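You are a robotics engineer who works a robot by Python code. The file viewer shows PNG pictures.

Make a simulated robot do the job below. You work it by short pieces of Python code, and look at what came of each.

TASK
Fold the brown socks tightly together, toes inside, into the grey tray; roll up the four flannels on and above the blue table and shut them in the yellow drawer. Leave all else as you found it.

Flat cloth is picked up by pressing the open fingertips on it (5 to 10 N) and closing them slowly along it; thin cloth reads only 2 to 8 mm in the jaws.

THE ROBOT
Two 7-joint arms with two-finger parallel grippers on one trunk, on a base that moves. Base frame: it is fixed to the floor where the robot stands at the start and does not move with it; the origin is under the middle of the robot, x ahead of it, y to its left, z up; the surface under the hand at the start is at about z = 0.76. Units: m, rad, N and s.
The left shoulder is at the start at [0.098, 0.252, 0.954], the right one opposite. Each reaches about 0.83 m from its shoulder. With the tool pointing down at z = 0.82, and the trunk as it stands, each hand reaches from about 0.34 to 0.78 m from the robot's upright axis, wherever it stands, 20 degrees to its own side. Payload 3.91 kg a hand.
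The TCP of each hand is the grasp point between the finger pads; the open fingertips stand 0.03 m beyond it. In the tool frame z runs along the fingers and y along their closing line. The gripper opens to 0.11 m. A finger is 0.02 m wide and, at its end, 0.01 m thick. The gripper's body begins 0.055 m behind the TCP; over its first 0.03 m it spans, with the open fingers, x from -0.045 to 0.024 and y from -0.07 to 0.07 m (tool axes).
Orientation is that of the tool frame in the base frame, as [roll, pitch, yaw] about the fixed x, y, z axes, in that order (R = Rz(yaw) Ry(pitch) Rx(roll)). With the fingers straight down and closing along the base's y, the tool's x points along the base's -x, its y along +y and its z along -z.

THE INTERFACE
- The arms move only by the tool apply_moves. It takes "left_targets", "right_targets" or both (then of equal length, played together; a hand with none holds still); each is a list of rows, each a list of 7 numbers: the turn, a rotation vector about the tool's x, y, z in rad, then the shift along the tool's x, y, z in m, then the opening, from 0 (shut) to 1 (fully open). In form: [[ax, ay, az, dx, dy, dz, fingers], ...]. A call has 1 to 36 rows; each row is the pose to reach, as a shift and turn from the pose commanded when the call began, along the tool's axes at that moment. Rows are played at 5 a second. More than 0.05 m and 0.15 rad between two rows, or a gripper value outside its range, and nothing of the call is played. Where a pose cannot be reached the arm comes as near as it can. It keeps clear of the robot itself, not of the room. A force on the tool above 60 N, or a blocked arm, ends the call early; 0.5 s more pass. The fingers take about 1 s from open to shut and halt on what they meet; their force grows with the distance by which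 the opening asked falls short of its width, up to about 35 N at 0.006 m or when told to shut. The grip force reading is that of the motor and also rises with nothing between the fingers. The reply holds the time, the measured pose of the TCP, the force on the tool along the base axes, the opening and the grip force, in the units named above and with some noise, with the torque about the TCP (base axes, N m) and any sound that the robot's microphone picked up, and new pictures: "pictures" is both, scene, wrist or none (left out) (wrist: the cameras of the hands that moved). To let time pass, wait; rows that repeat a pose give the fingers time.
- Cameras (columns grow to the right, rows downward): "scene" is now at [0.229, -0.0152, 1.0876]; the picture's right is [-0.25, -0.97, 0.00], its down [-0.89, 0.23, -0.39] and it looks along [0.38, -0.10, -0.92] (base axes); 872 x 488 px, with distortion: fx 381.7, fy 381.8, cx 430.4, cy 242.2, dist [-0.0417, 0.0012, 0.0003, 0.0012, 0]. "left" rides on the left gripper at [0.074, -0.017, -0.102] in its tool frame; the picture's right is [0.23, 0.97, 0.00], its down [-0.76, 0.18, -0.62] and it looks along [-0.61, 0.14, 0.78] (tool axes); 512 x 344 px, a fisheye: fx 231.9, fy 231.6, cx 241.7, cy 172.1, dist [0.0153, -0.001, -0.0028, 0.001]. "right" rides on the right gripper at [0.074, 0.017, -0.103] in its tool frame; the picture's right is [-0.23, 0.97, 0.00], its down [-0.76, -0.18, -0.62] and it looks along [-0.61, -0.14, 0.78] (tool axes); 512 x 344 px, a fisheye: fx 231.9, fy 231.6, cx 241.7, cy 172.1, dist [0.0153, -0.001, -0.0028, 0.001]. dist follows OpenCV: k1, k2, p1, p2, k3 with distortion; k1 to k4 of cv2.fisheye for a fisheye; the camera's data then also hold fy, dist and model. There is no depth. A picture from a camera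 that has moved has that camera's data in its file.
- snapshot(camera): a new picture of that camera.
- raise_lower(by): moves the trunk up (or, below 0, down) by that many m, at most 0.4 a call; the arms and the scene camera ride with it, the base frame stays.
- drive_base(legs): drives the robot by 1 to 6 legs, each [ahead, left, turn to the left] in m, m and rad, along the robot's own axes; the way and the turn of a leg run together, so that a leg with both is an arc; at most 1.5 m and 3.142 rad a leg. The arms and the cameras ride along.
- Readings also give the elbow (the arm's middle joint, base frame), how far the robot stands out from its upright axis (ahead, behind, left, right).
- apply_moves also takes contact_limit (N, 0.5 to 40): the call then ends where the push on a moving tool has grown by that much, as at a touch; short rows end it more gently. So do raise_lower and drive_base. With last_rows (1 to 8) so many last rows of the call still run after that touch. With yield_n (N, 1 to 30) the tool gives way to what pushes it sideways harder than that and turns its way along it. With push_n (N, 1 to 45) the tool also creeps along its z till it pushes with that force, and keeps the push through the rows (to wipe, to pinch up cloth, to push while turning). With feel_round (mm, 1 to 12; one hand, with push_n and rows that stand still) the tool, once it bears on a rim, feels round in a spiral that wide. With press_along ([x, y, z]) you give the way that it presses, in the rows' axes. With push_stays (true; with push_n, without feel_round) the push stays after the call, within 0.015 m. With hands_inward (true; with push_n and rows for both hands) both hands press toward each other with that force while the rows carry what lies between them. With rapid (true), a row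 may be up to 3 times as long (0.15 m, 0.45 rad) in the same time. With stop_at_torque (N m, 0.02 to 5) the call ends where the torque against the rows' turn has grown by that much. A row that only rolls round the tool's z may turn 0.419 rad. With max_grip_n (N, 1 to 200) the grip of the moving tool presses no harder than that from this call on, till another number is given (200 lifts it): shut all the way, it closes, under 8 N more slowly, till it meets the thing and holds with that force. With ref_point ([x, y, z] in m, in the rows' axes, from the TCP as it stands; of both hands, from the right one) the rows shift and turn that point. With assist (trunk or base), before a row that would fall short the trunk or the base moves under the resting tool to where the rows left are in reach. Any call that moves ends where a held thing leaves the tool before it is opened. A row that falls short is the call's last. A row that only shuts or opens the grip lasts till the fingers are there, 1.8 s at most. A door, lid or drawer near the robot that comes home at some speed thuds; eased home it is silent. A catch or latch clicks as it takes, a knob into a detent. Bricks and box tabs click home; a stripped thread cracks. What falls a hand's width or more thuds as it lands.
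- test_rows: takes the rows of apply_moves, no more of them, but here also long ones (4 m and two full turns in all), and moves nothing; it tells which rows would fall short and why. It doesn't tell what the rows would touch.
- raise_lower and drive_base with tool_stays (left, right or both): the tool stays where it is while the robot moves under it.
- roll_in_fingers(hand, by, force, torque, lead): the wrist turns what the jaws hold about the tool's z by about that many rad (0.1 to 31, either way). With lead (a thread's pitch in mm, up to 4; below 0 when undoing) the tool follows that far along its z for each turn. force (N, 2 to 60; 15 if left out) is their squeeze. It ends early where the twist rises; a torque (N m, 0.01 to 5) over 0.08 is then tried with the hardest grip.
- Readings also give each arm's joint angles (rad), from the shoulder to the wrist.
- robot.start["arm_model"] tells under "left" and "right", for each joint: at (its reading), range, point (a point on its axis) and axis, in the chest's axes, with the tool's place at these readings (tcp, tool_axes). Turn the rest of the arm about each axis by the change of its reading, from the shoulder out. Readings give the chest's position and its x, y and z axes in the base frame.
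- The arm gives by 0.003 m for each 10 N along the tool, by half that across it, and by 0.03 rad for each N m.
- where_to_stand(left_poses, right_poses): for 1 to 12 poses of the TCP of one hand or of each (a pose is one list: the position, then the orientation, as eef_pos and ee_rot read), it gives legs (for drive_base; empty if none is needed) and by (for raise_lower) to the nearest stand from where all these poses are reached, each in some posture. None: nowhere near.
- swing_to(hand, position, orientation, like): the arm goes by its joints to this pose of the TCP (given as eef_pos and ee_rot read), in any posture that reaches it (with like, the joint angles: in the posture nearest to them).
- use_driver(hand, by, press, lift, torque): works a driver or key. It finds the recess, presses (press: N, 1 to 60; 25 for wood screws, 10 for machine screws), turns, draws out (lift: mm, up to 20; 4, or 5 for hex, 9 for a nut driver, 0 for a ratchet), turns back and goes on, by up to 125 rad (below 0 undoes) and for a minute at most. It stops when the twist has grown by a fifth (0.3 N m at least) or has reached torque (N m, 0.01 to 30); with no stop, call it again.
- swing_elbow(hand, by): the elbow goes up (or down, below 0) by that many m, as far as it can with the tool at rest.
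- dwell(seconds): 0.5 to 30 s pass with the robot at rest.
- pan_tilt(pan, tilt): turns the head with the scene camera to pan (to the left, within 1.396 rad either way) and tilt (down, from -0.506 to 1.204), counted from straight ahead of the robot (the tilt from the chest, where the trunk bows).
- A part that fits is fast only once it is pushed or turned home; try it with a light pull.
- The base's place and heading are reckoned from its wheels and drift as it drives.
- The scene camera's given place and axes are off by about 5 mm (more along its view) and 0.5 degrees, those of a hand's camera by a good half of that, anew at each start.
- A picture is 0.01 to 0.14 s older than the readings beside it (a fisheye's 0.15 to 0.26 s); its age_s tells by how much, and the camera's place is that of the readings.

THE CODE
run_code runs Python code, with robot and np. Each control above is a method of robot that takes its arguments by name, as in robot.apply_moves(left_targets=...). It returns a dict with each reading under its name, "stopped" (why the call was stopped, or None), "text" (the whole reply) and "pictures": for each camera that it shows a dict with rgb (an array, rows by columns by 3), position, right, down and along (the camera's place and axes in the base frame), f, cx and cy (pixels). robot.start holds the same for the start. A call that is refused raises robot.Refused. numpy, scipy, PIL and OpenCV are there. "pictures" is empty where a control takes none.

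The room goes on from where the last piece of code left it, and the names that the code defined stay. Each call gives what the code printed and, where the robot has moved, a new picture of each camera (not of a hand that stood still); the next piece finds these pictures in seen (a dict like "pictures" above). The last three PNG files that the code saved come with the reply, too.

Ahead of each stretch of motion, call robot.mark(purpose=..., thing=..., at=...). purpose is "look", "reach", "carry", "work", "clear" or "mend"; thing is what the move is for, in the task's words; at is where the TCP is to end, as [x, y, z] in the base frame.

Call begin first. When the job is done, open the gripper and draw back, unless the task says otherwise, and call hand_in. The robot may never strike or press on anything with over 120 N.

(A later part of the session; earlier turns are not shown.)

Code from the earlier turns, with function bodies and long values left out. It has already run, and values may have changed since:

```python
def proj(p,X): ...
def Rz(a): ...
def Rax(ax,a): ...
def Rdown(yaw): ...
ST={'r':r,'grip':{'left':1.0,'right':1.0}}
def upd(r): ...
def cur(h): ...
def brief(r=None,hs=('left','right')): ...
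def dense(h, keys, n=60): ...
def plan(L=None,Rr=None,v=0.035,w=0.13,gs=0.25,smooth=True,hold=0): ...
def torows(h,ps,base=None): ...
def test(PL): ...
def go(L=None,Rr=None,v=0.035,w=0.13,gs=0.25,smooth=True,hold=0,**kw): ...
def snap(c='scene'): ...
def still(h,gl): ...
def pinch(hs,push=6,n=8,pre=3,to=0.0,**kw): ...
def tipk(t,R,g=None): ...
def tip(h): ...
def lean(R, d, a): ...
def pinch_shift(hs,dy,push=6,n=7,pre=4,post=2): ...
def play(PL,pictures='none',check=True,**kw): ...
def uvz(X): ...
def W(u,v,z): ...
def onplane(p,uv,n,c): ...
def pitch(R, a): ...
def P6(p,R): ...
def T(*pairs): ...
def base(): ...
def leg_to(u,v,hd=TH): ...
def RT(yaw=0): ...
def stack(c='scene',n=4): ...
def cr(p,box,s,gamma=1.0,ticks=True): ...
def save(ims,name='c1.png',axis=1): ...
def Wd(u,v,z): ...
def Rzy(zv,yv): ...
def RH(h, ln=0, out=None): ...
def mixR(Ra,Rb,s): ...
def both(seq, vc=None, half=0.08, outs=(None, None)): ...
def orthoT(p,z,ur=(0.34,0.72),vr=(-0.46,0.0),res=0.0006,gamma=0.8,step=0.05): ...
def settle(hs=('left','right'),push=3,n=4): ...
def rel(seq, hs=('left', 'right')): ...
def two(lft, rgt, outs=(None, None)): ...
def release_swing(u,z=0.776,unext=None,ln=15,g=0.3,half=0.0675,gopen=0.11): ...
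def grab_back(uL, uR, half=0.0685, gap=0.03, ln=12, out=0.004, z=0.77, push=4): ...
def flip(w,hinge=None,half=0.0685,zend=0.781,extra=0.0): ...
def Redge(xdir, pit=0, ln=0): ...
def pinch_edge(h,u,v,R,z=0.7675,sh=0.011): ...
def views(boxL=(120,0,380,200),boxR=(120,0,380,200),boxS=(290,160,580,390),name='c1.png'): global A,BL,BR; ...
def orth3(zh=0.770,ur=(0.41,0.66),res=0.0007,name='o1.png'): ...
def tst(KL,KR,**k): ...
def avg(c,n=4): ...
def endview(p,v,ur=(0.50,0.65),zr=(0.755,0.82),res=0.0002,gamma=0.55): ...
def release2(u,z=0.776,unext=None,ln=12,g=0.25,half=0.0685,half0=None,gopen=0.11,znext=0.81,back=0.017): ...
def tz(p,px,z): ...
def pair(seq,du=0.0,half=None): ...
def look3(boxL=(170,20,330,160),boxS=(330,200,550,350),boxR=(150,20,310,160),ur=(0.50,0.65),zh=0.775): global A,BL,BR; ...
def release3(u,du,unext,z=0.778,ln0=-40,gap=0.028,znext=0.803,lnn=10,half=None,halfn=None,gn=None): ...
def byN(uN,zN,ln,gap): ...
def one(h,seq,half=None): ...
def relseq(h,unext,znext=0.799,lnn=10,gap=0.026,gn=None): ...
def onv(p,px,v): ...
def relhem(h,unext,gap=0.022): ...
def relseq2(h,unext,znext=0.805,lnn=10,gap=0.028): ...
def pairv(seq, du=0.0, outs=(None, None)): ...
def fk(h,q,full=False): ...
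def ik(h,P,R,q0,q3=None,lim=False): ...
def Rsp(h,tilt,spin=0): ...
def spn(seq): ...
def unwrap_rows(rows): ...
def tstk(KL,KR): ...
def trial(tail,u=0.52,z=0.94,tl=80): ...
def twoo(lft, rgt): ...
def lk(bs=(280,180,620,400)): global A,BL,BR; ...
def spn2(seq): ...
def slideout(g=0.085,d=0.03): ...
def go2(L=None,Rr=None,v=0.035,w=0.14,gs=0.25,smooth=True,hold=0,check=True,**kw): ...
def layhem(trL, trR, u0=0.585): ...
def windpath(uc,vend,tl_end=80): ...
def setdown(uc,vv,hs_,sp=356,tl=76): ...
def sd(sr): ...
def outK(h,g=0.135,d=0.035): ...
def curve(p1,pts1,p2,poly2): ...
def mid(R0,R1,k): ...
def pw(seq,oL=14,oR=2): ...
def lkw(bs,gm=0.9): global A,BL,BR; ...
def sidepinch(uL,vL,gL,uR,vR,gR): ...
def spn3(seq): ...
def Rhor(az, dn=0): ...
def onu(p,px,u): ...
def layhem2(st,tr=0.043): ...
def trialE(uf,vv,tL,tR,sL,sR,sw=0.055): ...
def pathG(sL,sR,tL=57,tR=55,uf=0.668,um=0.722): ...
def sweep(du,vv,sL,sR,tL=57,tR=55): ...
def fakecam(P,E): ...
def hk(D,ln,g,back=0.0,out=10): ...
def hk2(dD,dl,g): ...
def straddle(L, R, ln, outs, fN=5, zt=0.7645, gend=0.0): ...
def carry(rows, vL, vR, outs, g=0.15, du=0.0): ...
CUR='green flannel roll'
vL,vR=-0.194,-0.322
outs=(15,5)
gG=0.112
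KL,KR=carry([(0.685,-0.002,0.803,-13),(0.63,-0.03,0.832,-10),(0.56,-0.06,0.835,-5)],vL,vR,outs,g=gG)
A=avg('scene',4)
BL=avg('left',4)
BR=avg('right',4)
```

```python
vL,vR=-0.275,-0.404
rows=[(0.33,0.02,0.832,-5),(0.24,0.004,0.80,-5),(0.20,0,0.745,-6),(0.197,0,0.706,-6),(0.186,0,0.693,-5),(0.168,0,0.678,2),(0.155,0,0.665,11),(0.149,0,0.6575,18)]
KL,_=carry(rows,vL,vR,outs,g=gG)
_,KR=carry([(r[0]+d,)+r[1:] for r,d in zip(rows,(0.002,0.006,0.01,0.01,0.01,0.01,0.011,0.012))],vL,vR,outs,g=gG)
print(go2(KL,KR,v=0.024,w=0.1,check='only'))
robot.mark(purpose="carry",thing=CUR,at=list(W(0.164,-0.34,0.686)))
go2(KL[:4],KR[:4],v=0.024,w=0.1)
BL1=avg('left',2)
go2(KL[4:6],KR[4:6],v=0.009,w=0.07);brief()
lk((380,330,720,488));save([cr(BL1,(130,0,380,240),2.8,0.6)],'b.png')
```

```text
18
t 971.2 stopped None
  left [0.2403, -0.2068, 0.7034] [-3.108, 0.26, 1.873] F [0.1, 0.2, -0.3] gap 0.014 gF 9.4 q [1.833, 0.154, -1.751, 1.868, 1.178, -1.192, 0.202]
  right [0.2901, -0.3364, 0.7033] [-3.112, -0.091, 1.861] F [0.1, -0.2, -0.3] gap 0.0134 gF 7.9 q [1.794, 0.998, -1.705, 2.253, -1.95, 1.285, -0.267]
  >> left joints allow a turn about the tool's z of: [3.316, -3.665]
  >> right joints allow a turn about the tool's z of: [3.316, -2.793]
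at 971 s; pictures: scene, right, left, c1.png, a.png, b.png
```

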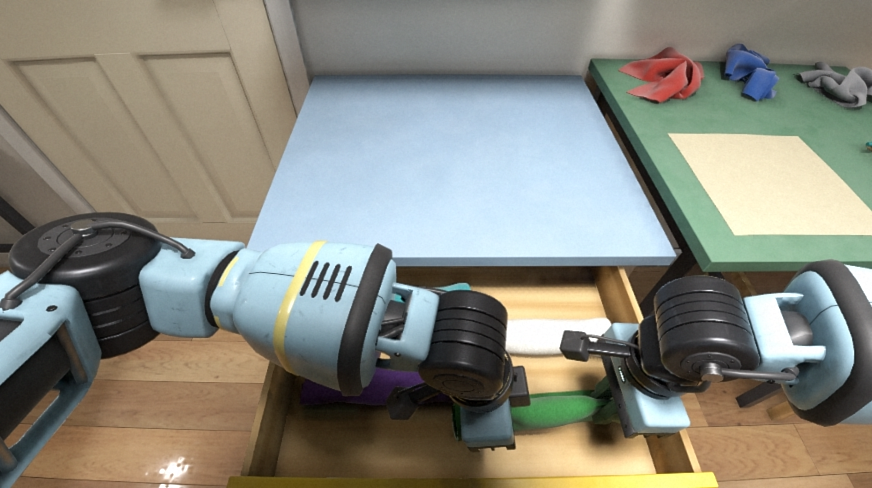

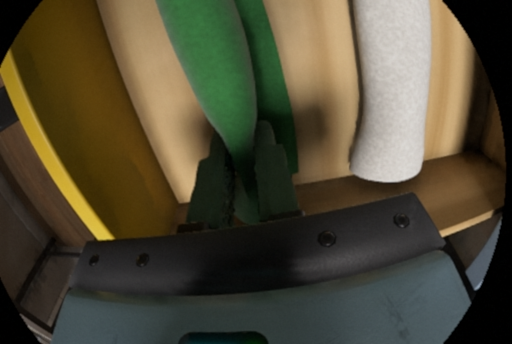

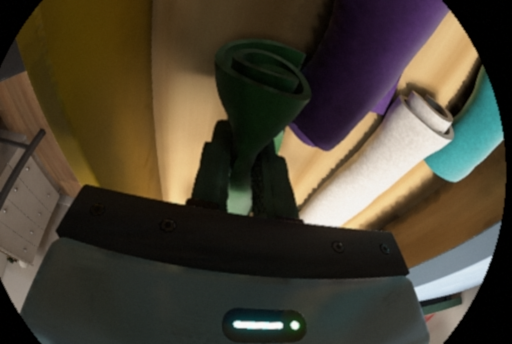

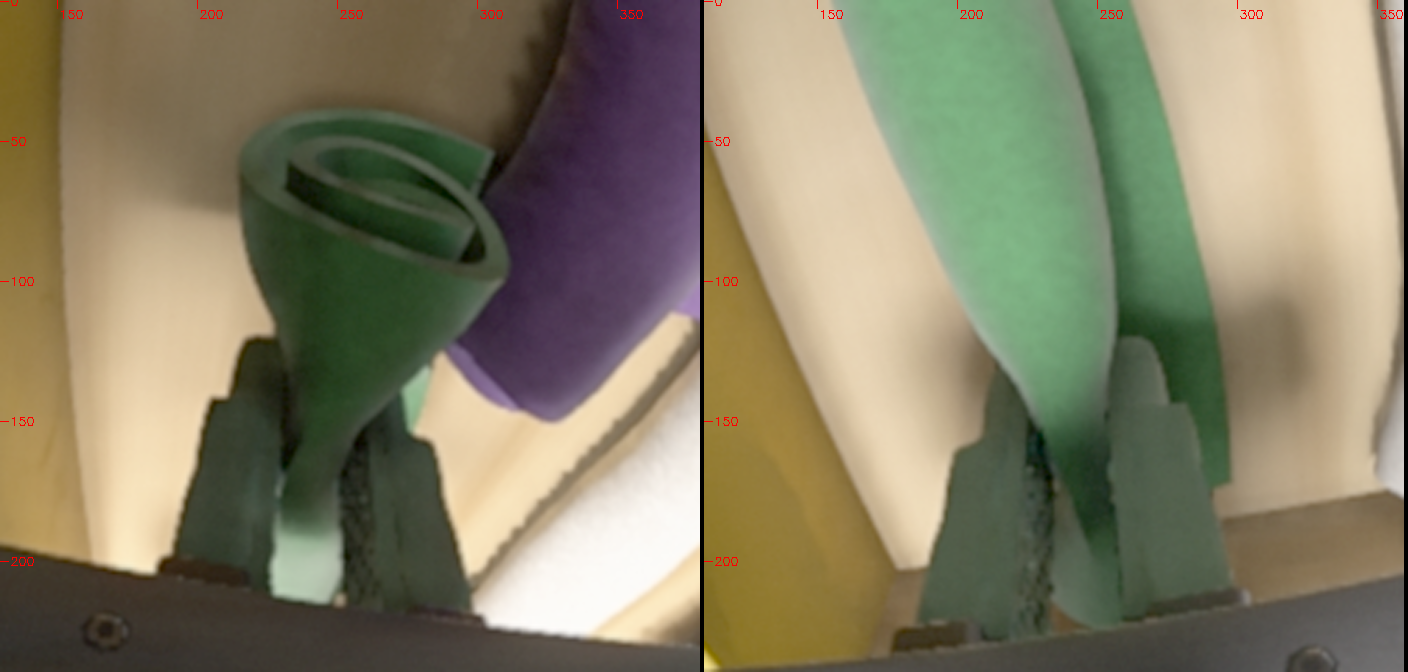

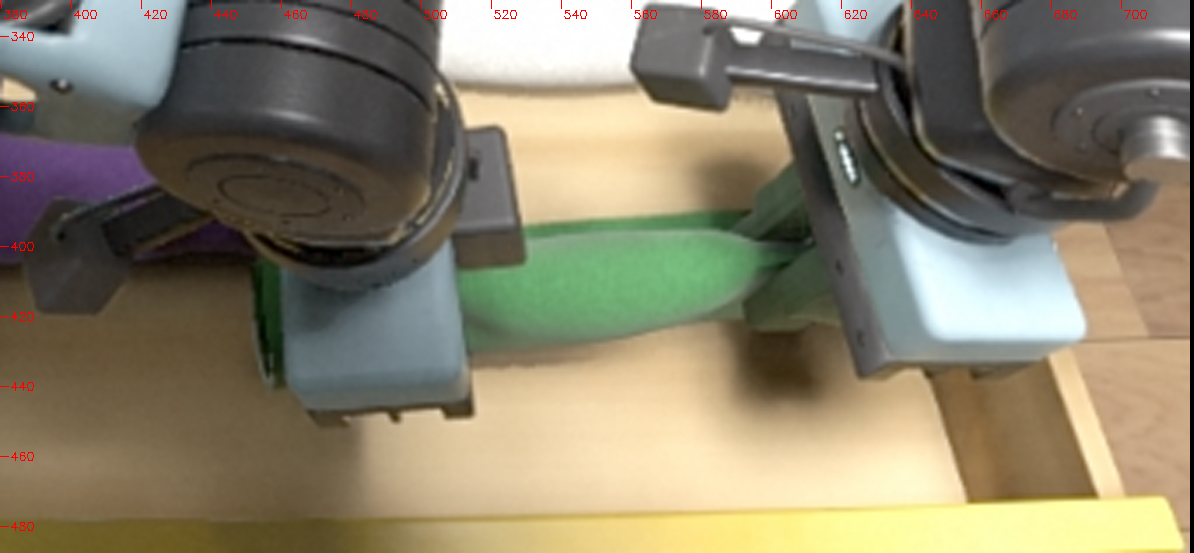

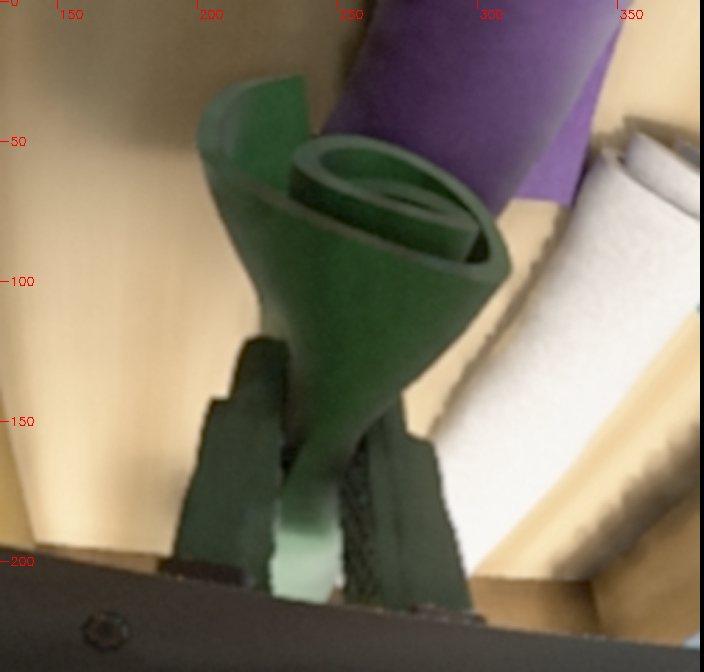

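```python
print(tz(BL,(305,53),0.647),tz(BL,(283,140),0.647),tz(BR,(296,172),0.647),tz(BR,(265,5),0.647))
rows=[(0.159,0,0.666,12),(0.153,0,0.6585,22)]
KL,_=carry(rows,vL,vR,outs,g=gG);_,KR=carry([(r[0]+0.012,r[1],r[2]-0.001,r[3]) for r in rows],vL,vR,outs,g=gG)
robot.mark(purpose="carry",thing=CUR,at=list(W(0.17,-0.34,0.686)))
go2(KL,KR,v=0.009,w=0.08);brief()
rows=[(0.156,0,0.663,20,0.33),(0.160,0,0.667,14,0.56),(0.163,0,0.695,10,0.60),(0.168,0.004,0.755,5,0.62)]
KL,_=carry(rows,vL,vR,outs);_,KR=carry([(r[0]+0.013,)+r[1:4]+(r[4]+0.03,) for r in rows],vL,vR,outs)
robot.mark(purpose="clear",thing=CUR,at=list(W(0.177,-0.336,0.785)))
go2(KL,KR,v=0.016,gs=0.06,w=0.1);brief()
A=avg('scene',3);BL=avg('left',5);BR=avg('right',4)
save([cr(BL,(150,0,380,220),3,0.55),cr(BR,(130,0,380,220),3,0.6)],'c1.png')
ur=(0.08,0.28);vr=(-0.50,-0.17)
save([orthoT(BL,0.66,ur,vr,0.0005,0.6,0.02),orthoT(BR,0.66,ur,vr,0.0005,0.6,0.02)],'o1.png')
```

```text
[ 0.1937 -0.2188  0.647 ] [ 0.2059 -0.2953  0.647 ] [ 0.212  -0.4579  0.647 ] [ 0.2112 -0.3234  0.647 ]
t 973.1 stopped None
  left [0.2343, -0.2091, 0.6825] [-2.742, 0.251, 1.971] F [1.2, 0.2, 2.9] gap 0.014 gF 9.4 q [1.721, 0.155, -1.665, 1.642, 1.541, -1.203, -0.086]
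  right [0.2867, -0.3366, 0.6837] [-2.756, -0.078, 1.834] F [1.5, 0.5, 4.3] gap 0.0134 gF 8.0 q [1.768, 0.887, -1.688, 1.984, -1.58, 1.389, -0.476]
  >> left joints allow a turn about the tool's z of: [2.793, -3.142]
  >> right joints allow a turn about the tool's z of: [3.491, -2.443]
t 977.5 stopped None
  left [0.2397, -0.2037, 0.7789] [-3.056, 0.255, 1.892] F [0.2, 0.3, -0.3] gap 0.0664 gF 0.1 q [1.934, 0.173, -1.623, 1.936, 1.368, -1.299, 0.209]
  right [0.2926, -0.3317, 0.7793] [-3.056, -0.092, 1.86] F [0.2, 0.1, -0.2] gap 0.0697 gF 0.0 q [1.906, 1.009, -1.567, 2.299, -1.696, 1.442, -0.284]
  >> left joints allow a turn about the tool's z of: [3.142, -3.142]
  >> right joints allow a turn about the tool's z of: [3.316, -2.618]
at 978 s; pictures: scene, right, left, c1.png, o1.png
```

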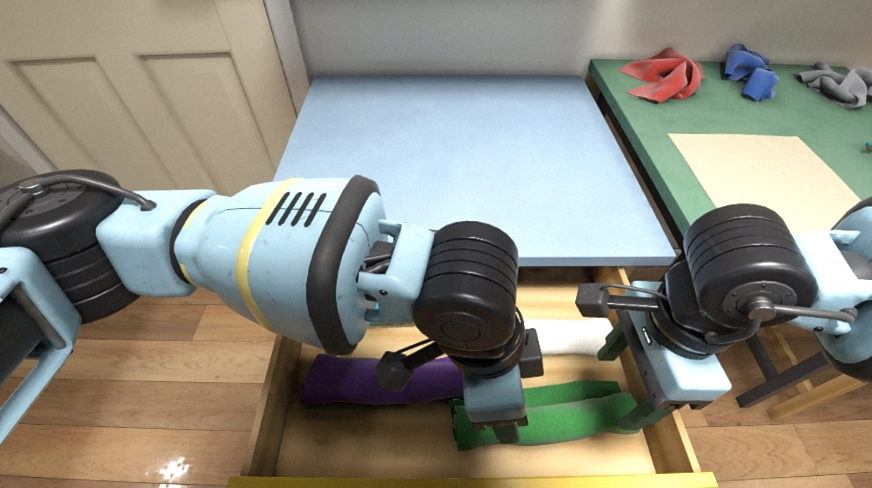

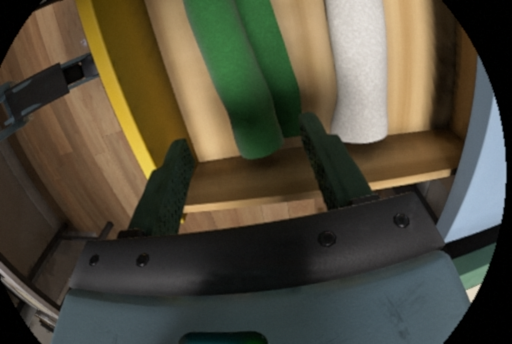

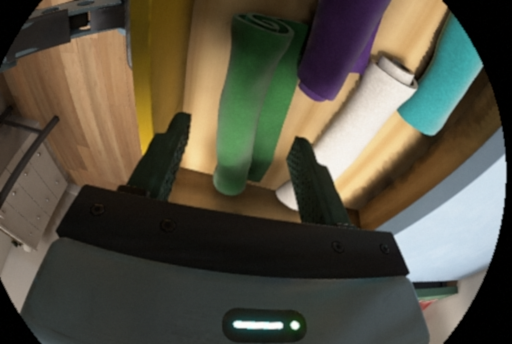

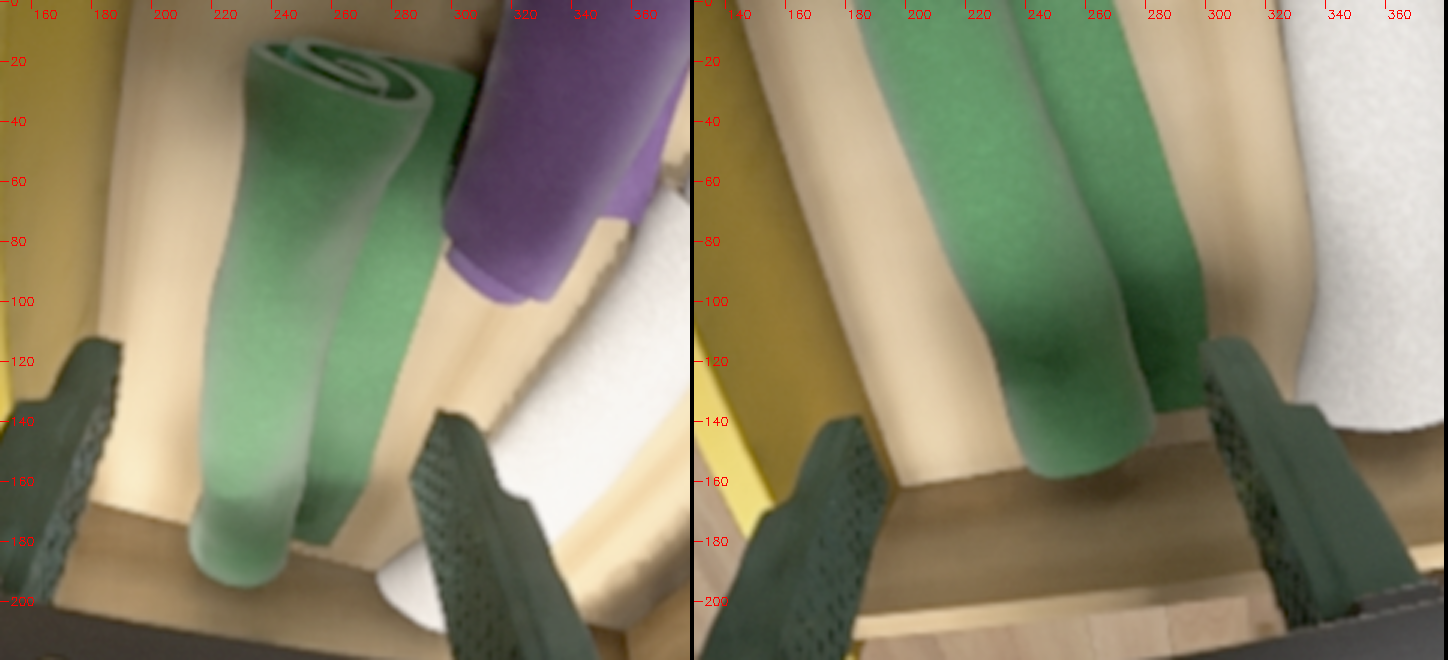

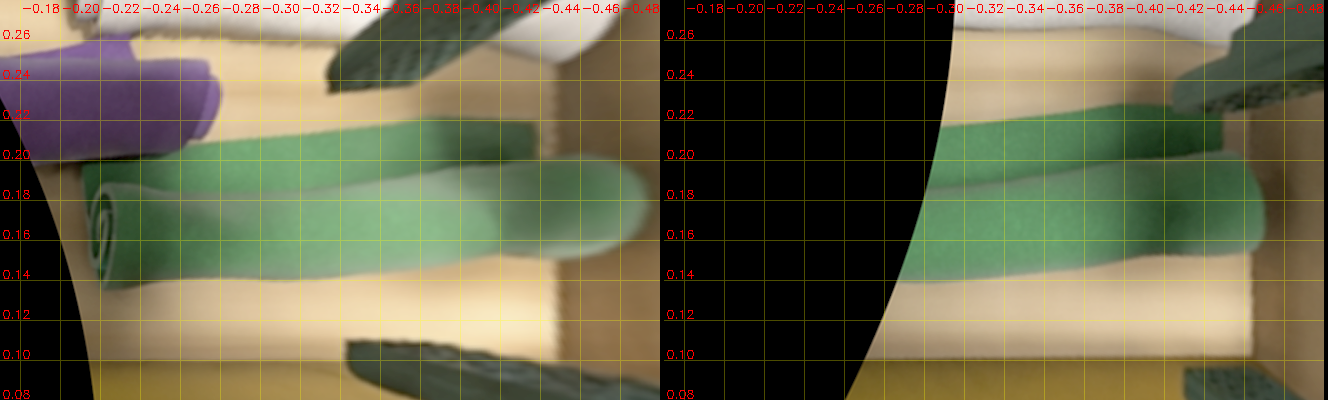

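```python
gt=0.11
KL=[tipk(W(u,-0.29,z),RH('left',ln,11),gt) for u,z,ln in[(0.156,0.70,5),(0.155,0.668,5),(0.175,0.668,5),(0.196,0.668,5),(0.198,0.70,4),(0.19,0.76,0)]]
KR=[tipk(W(u,-0.41,z),RH('right',ln,7),gt) for u,z,ln in[(0.166,0.70,5),(0.165,0.667,5),(0.19,0.667,5),(0.217,0.667,5),(0.219,0.70,4),(0.205,0.76,0)]]
print(go2(KL,KR,v=0.01,check='only'))
robot.mark(purpose="work",thing=CUR+", over its loose tail",at=list(W(0.206,-0.35,0.698)))
go2(KL[:2],KR[:2],v=0.014,gs=0.12);brief()
lk((380,330,720,488))
```

```text
26
t 979.7 stopped None
  left [0.2331, -0.2269, 0.6943] [-3.054, 0.194, 1.881] F [-0.3, -0.4, 3.1] gap 0.0123 gF 0.1 q [1.824, 0.065, -1.759, 1.782, 1.25, -1.236, 0.199]
  right [0.2801, -0.3466, 0.6929] [-3.054, -0.122, 1.86] F [-0.3, -0.4, 3.1] gap 0.0104 gF 0.2 q [1.745, 1.033, -1.688, 2.239, -1.908, 1.257, -0.333]
  >> left joints allow a turn about the tool's z of: [3.142, -3.491]
  >> right joints allow a turn about the tool's z of: [3.316, -2.793]
at 980 s; pictures: scene, right, left, c1.png, a.png
```

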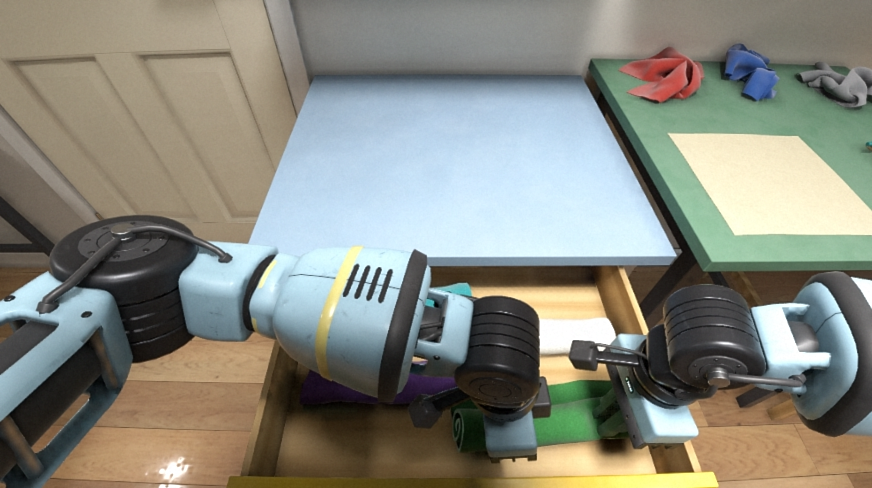

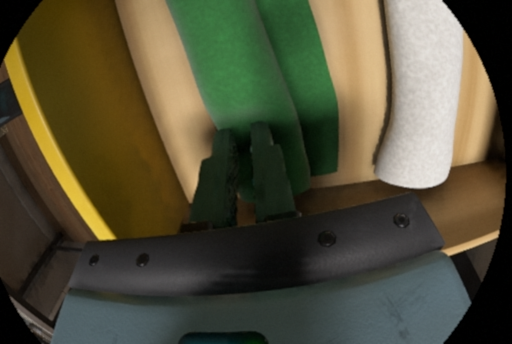

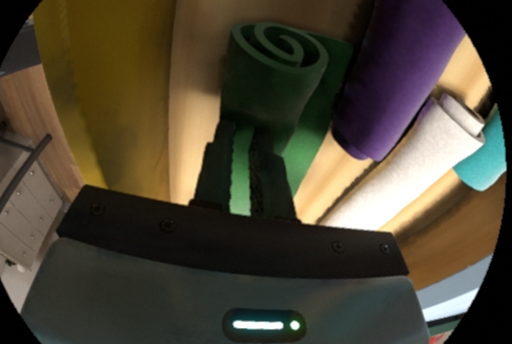

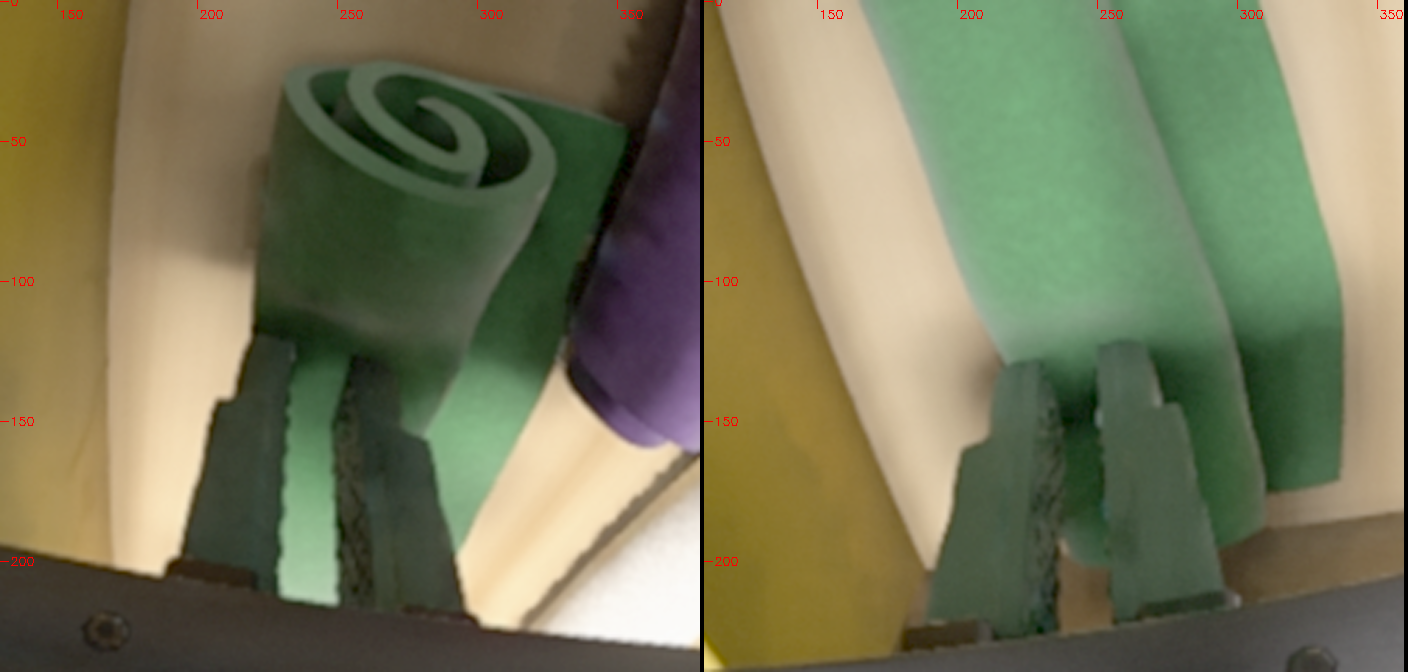

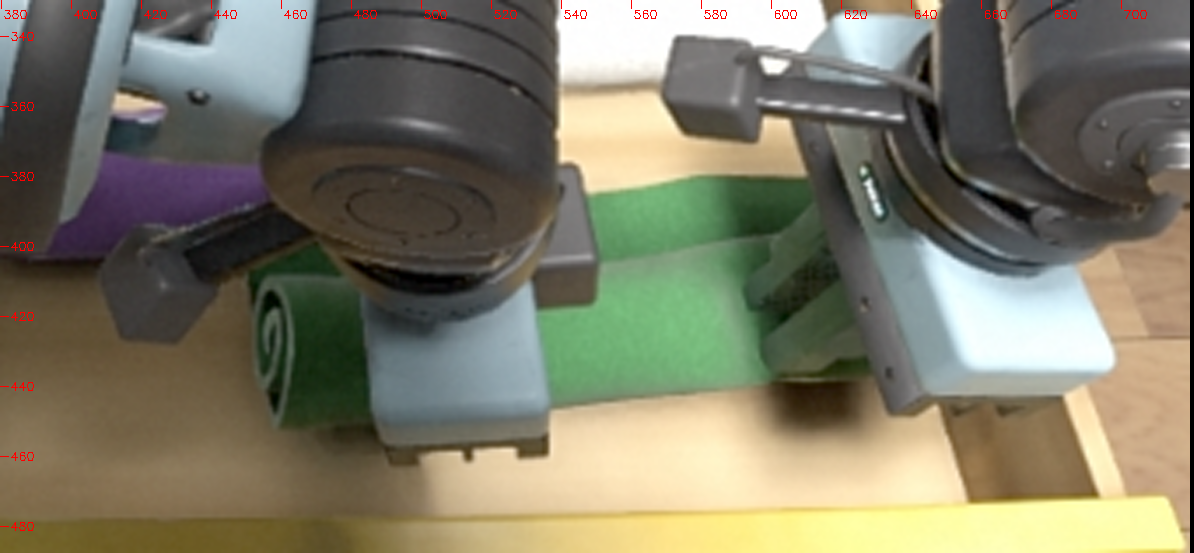

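```python
KL=[tipk(W(u,-0.29,z),RH('left',ln,11),gt) for u,z,ln in[(0.176,0.6695,5),(0.198,0.6695,4)]]
KR=[tipk(W(u,-0.41,z),RH('right',ln,7),gt) for u,z,ln in[(0.191,0.6685,5),(0.219,0.6685,4)]]
go2(KL,KR,v=0.007);brief()
lk((380,330,720,488))
```

```text
t 982.0 stopped None
  left [0.2746, -0.2138, 0.6938] [-3.07, 0.185, 1.88] F [-0.2, 0.0, 0.6] gap 0.0126 gF 0.0 q [1.834, 0.063, -1.733, 1.658, 1.293, -1.234, 0.068]
  right [0.3327, -0.3303, 0.6941] [-3.07, -0.122, 1.862] F [-0.4, -0.3, 0.7] gap 0.0104 gF 0.4 q [1.796, 0.96, -1.67, 2.068, -1.826, 1.25, -0.44]
  >> left joints allow a turn about the tool's z of: [2.967, -3.491]
  >> right joints allow a turn about the tool's z of: [3.491, -2.618]
at 982 s; pictures: scene, right, left, c1.png, a.png
```

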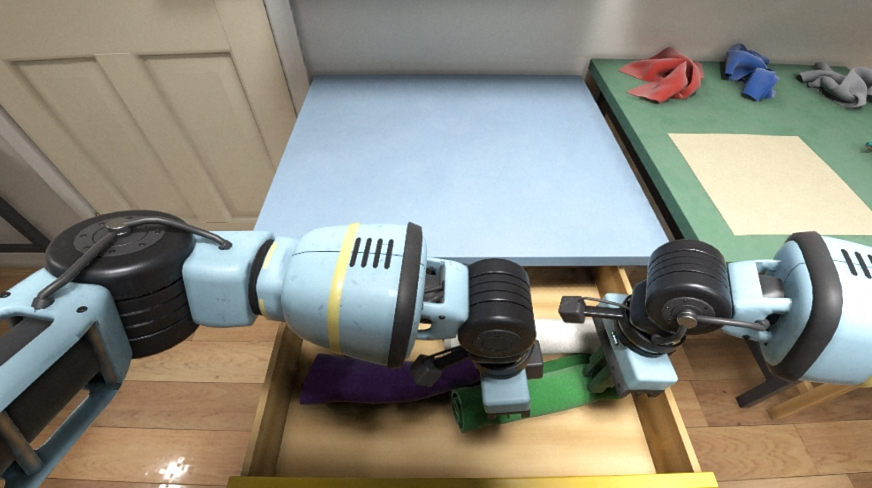

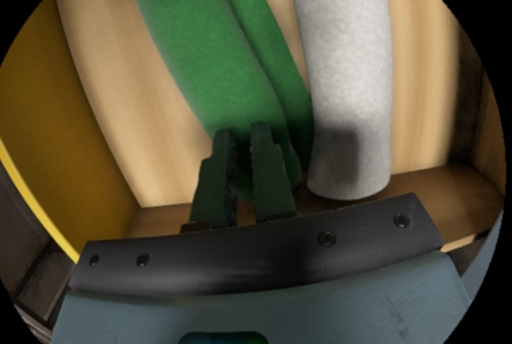

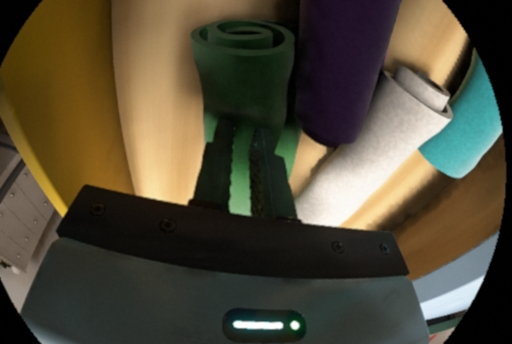

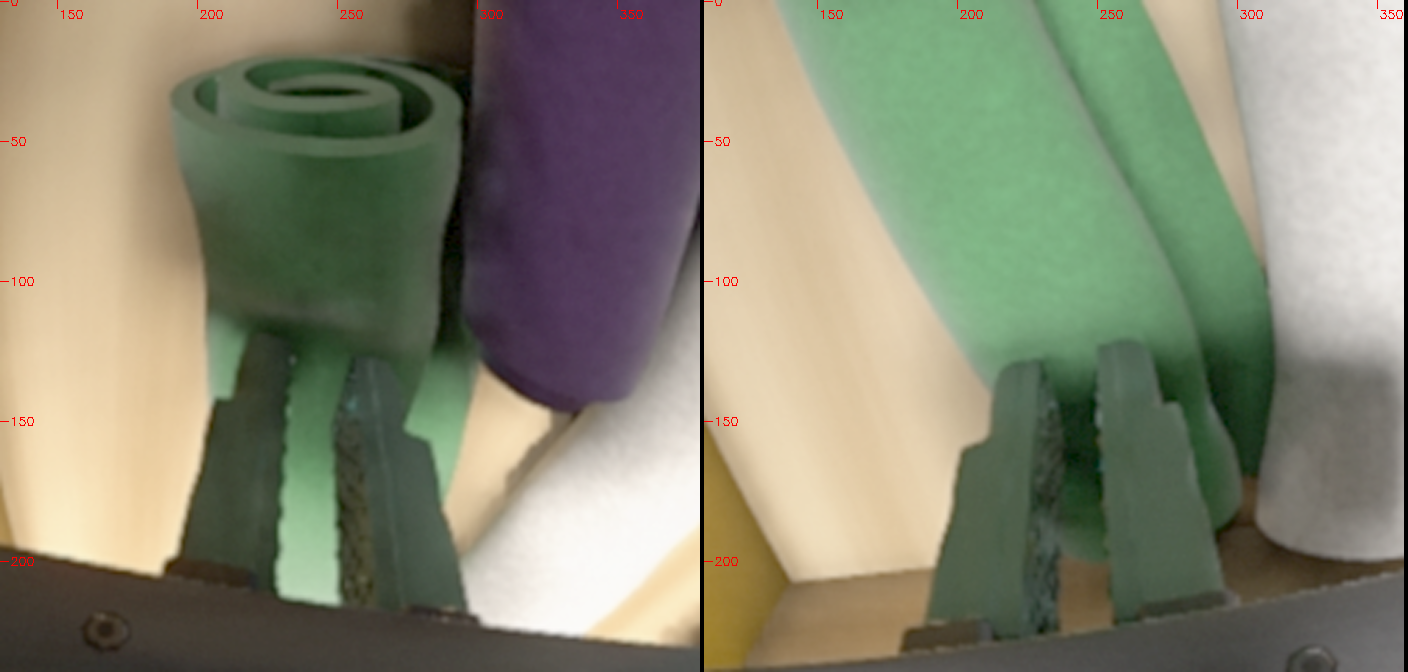

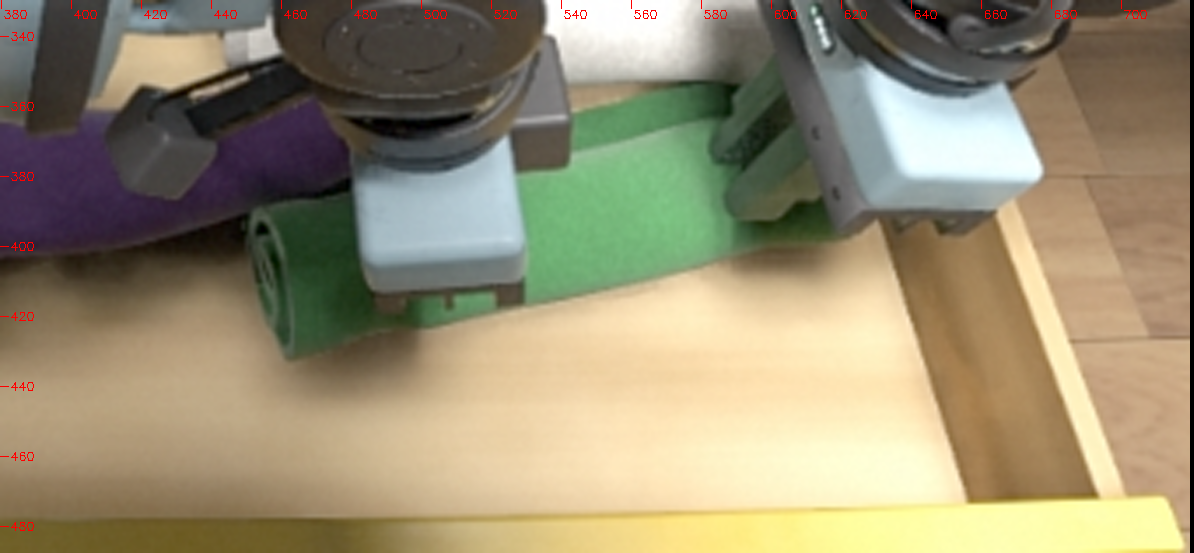

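```python
KL=[tipk(W(0.198,-0.29,0.70),RH('left',4,11),gt),tipk(W(0.20,-0.27,0.765),RH('left',2,11),0.2)]
KR=[tipk(W(0.219,-0.41,0.70),RH('right',4,7),gt),tipk(W(0.20,-0.395,0.765),RH('right',2,7),0.2)]
robot.mark(purpose="clear",thing=CUR,at=list(W(0.20,-0.33,0.795)))
go2(KL,KR,v=0.018);brief()
A=avg('scene',3);BL=avg('left',5);BR=avg('right',4)
save([cr(BL,(150,0,420,220),2.7,0.55),cr(BR,(130,0,380,220),2.7,0.6)],'c1.png')
ur=(0.10,0.40);vr=(-0.50,-0.15)
save([orthoT(BL,0.66,ur,vr,0.0005,0.6,0.02),orthoT(BR,0.66,ur,vr,0.0005,0.6,0.02)],'o1.png')
```

```text
t 984.4 stopped None
  left [0.2701, -0.1948, 0.79] [-3.1, 0.195, 1.874] F [0.0, 0.1, -0.7] gap 0.0218 gF 0.0 q [1.986, 0.143, -1.611, 1.843, 1.408, -1.354, 0.138]
  right [0.3082, -0.3222, 0.7904] [-3.105, -0.121, 1.857] F [-0.1, -0.3, -0.2] gap 0.0204 gF 0.0 q [1.932, 1.005, -1.548, 2.279, -1.698, 1.417, -0.293]
  >> left joints allow a turn about the tool's z of: [3.142, -3.142]
  >> right joints allow a turn about the tool's z of: [3.316, -2.618]
at 984 s; pictures: scene, right, left, c1.png, o1.png
```

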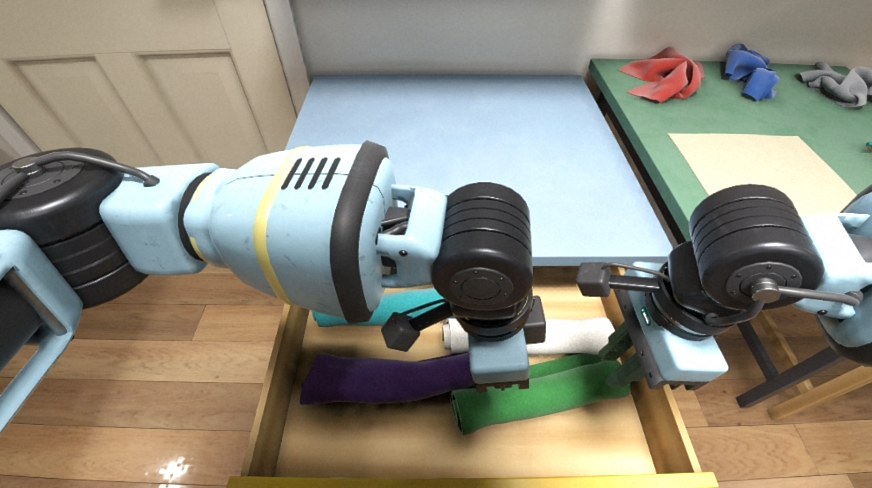

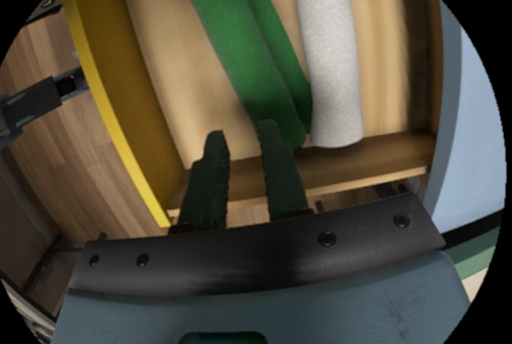

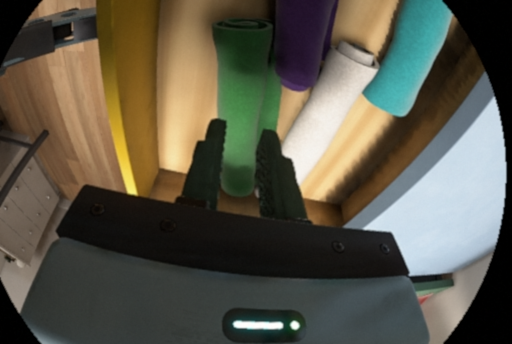

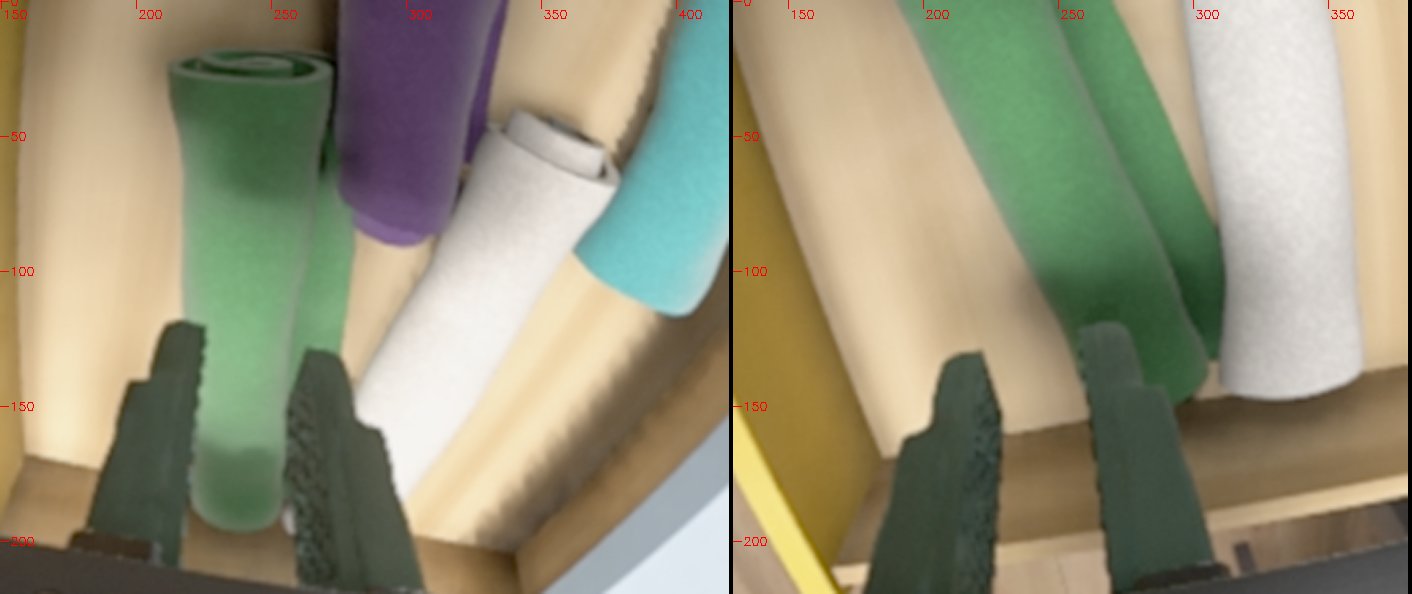

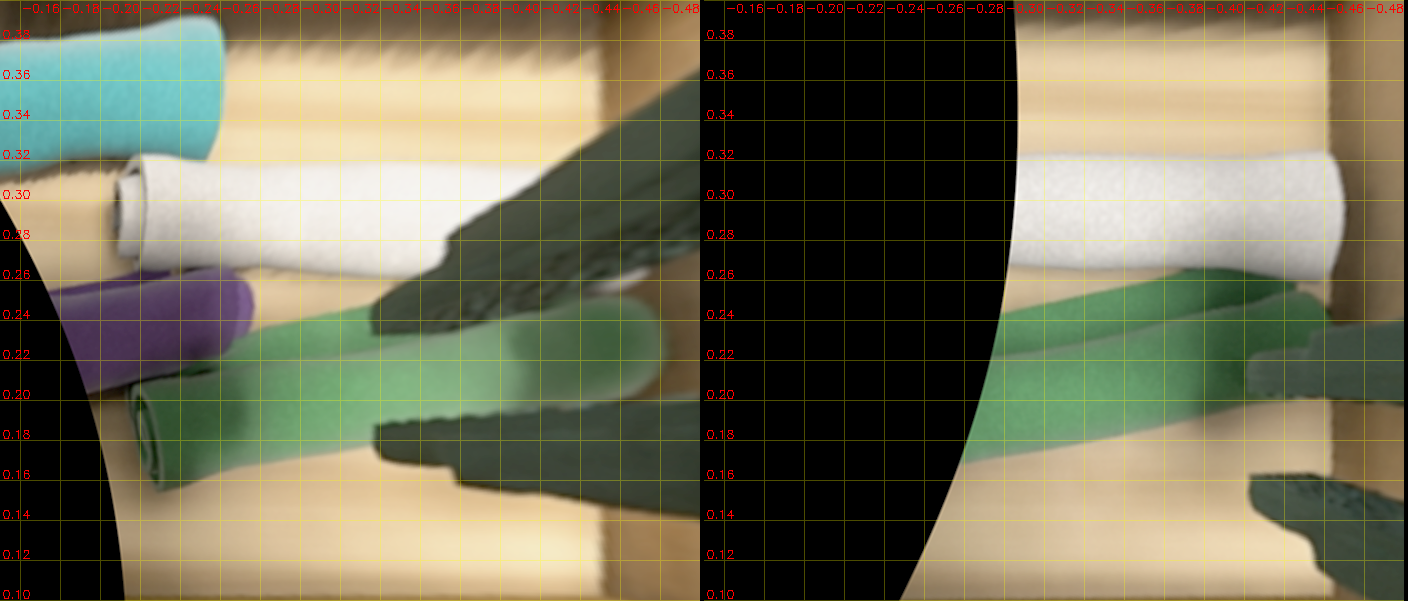

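```python
KL=[tipk(W(0.21,-0.15,0.82),RH('left',0,11),0.4),tipk(W(0.225,0.02,0.86),RH('left',0,11),0.7),tipk(W(0.23,0.13,0.87),RH('left',0,11),1.0)]
KR=[tipk(W(0.15,-0.32,0.78),RH('right',3,3),0.24),tipk(W(0.075,-0.25,0.77),RH('right',2,-2),0.27),tipk(W(0.047,-0.235,0.715),RH('right',-4,2),0.28)]
print(go2(KL,KR,v=0.03,check='only'))
robot.mark(purpose="reach",thing="handle of the yellow drawer",at=list(W(0.05,-0.232,0.686)))
go2(KL,KR,v=0.03);brief()
A=avg('scene',4);BL=avg('left',3);BR=avg('right',3)
save([cr(A,(250,260,700,488),3,0.8)],'a.png');save([cr(BR,(150,0,380,240),3.2,0.6)],'c1.png')
print(proj(BR,np.array([W(0.05,v,0.6745) for v in(-0.19,-0.21,-0.232,-0.26)])))
```

```text
15
t 988.0 stopped None
  left [0.1783, 0.196, 0.896] [3.138, 0.188, 1.866] F [0.2, 0.1, -0.3] gap 0.1098 gF 0.0 q [2.101, 1.328, -1.384, 2.166, 1.759, -1.548, -0.723]
  right [0.1116, -0.2126, 0.7406] [3.07, -0.033, 1.871] F [-0.1, 0.1, 0.1] gap 0.0305 gF 0.0 q [1.838, 0.262, -1.841, 2.471, -2.108, 1.618, 0.668]
  >> left joints allow a turn about the tool's z of: [2.269, -3.665]
  >> right joints allow a turn about the tool's z of: [2.618, -4.014]
[[229.0943  59.9371]
 [235.6217  85.131 ]
 [242.2391 111.2043]
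 [249.6971 141.2538]]
at 988 s; pictures: scene, right, left, a.png, c1.png
```

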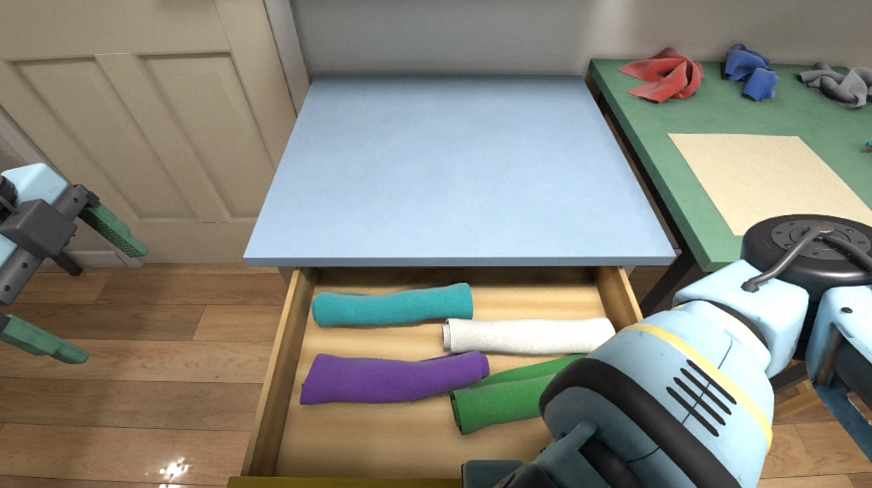

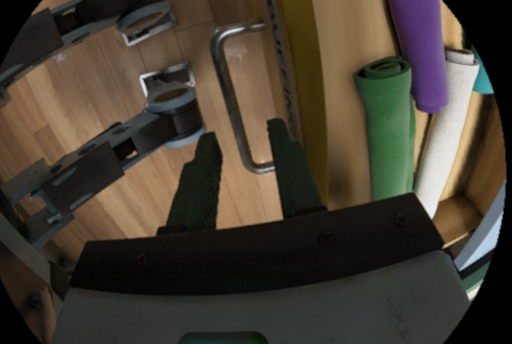

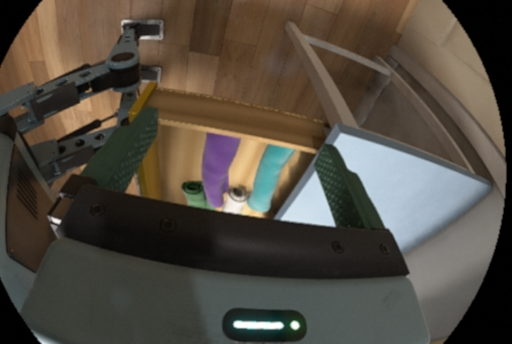

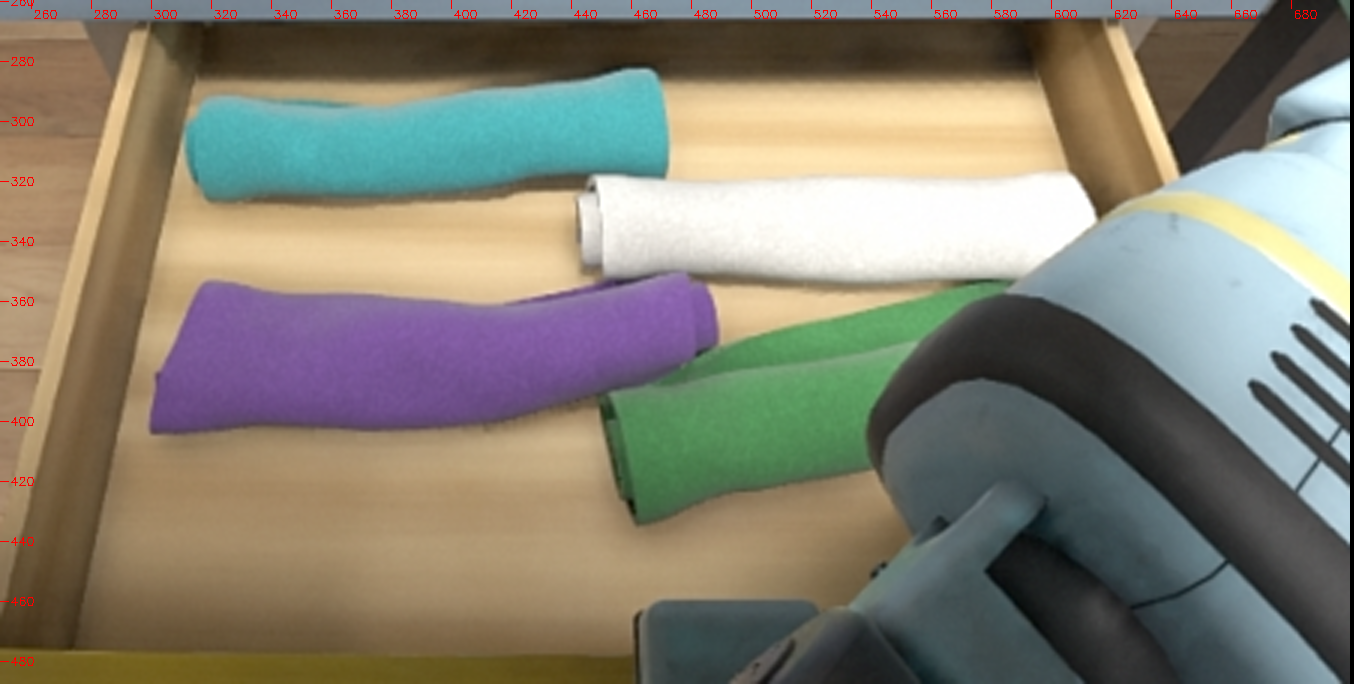

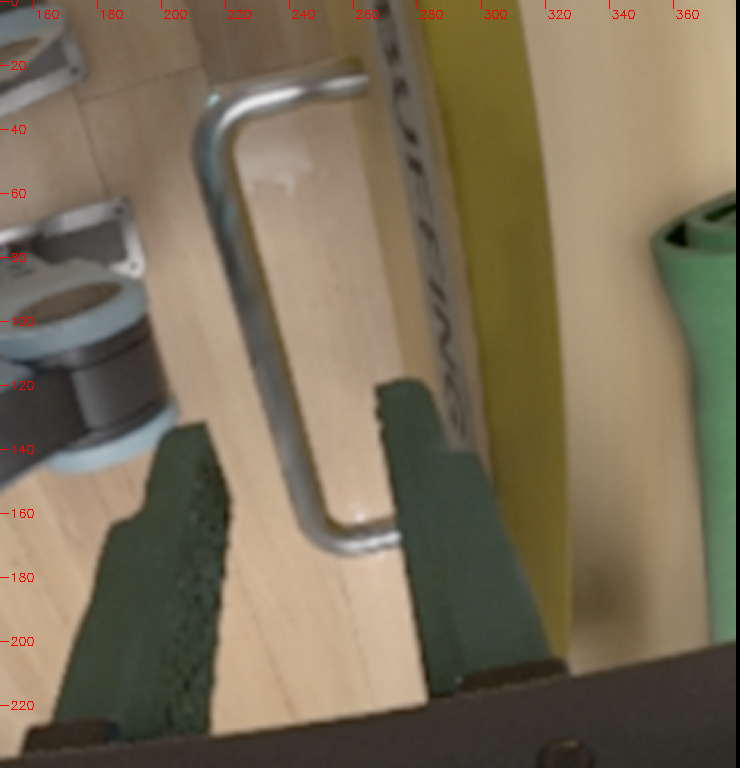

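```python
e=tz(A,(470,257.5),0.769);print(e,tz(BR,(232,111),0.6745),tz(BR,(221,70),0.6745),tz(BR,(243,150),0.6745))
ub=float(tz(BR,(232,111),0.6745)[0]);uc=0.329+(e[0]-0.3686);print(ub,uc)
def hk3(u,ln,g,out=6):
    R=RH('right',ln,out);return tipk(W(u,-0.234+0.009*(u-ub),0.6755)+R[:,2]*0.018,R,g)
robot.mark(purpose="reach",thing="handle of the yellow drawer",at=list(hk3(ub,-6,0)[0]))
print(tstk(None,[hk3(ub,-6,0.25),hk3(0.12,-14,0.035),hk3(0.22,-22,0.035),hk3(uc,-28,0.035)]))
go2(None,[hk3(ub,-6,0.25),hk3(ub,-6,0.05)],v=0.016,gs=0.08,hold=1);brief(hs=('right',))
robot.mark(purpose="work",thing="yellow drawer",at=list(hk3(uc,-28,0.05)[0]))
try: go2(None,[hk3(ub+0.015,-7,0.05),hk3(0.13,-14,0.05),hk3(0.22,-22,0.05),hk3(uc-0.022,-28,0.05)],v=0.015,yield_n=10)
finally: brief(hs=('right',));print(uvz(tip('right')-cur('right')[1][:,2]*0.018))
```

```text
[ 0.3675 -0.247   0.769 ] [ 0.0422 -0.2298  0.6745] [ 0.0424 -0.1959  0.6745] [ 0.0426 -0.2669  0.6745]
0.0422 0.3279
every row is in reach
t 990.5 stopped None
  right [0.1095, -0.2132, 0.6833] [3.032, -0.103, 1.885] F [3.0, 0.5, 0.2] gap 0.0098 gF 20.8 q [1.752, 0.3, -2.004, 2.416, -2.382, 1.506, 0.641]
  >> right joints allow a turn about the tool's z of: [3.142, -2.618]
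t 994.7 stopped None
  right [0.3529, -0.1365, 0.6799] [2.665, -0.094, 1.922] F [-7.0, -3.0, 0.1] gap 0.0098 gF 20.8 q [1.901, 0.396, -1.908, 1.911, -2.464, 1.204, 0.187]
  >> right joints allow a turn about the tool's z of: [3.491, -3.84]
[ 0.3012 -0.2328  0.6728]
at 995 s; pictures: scene, right
```

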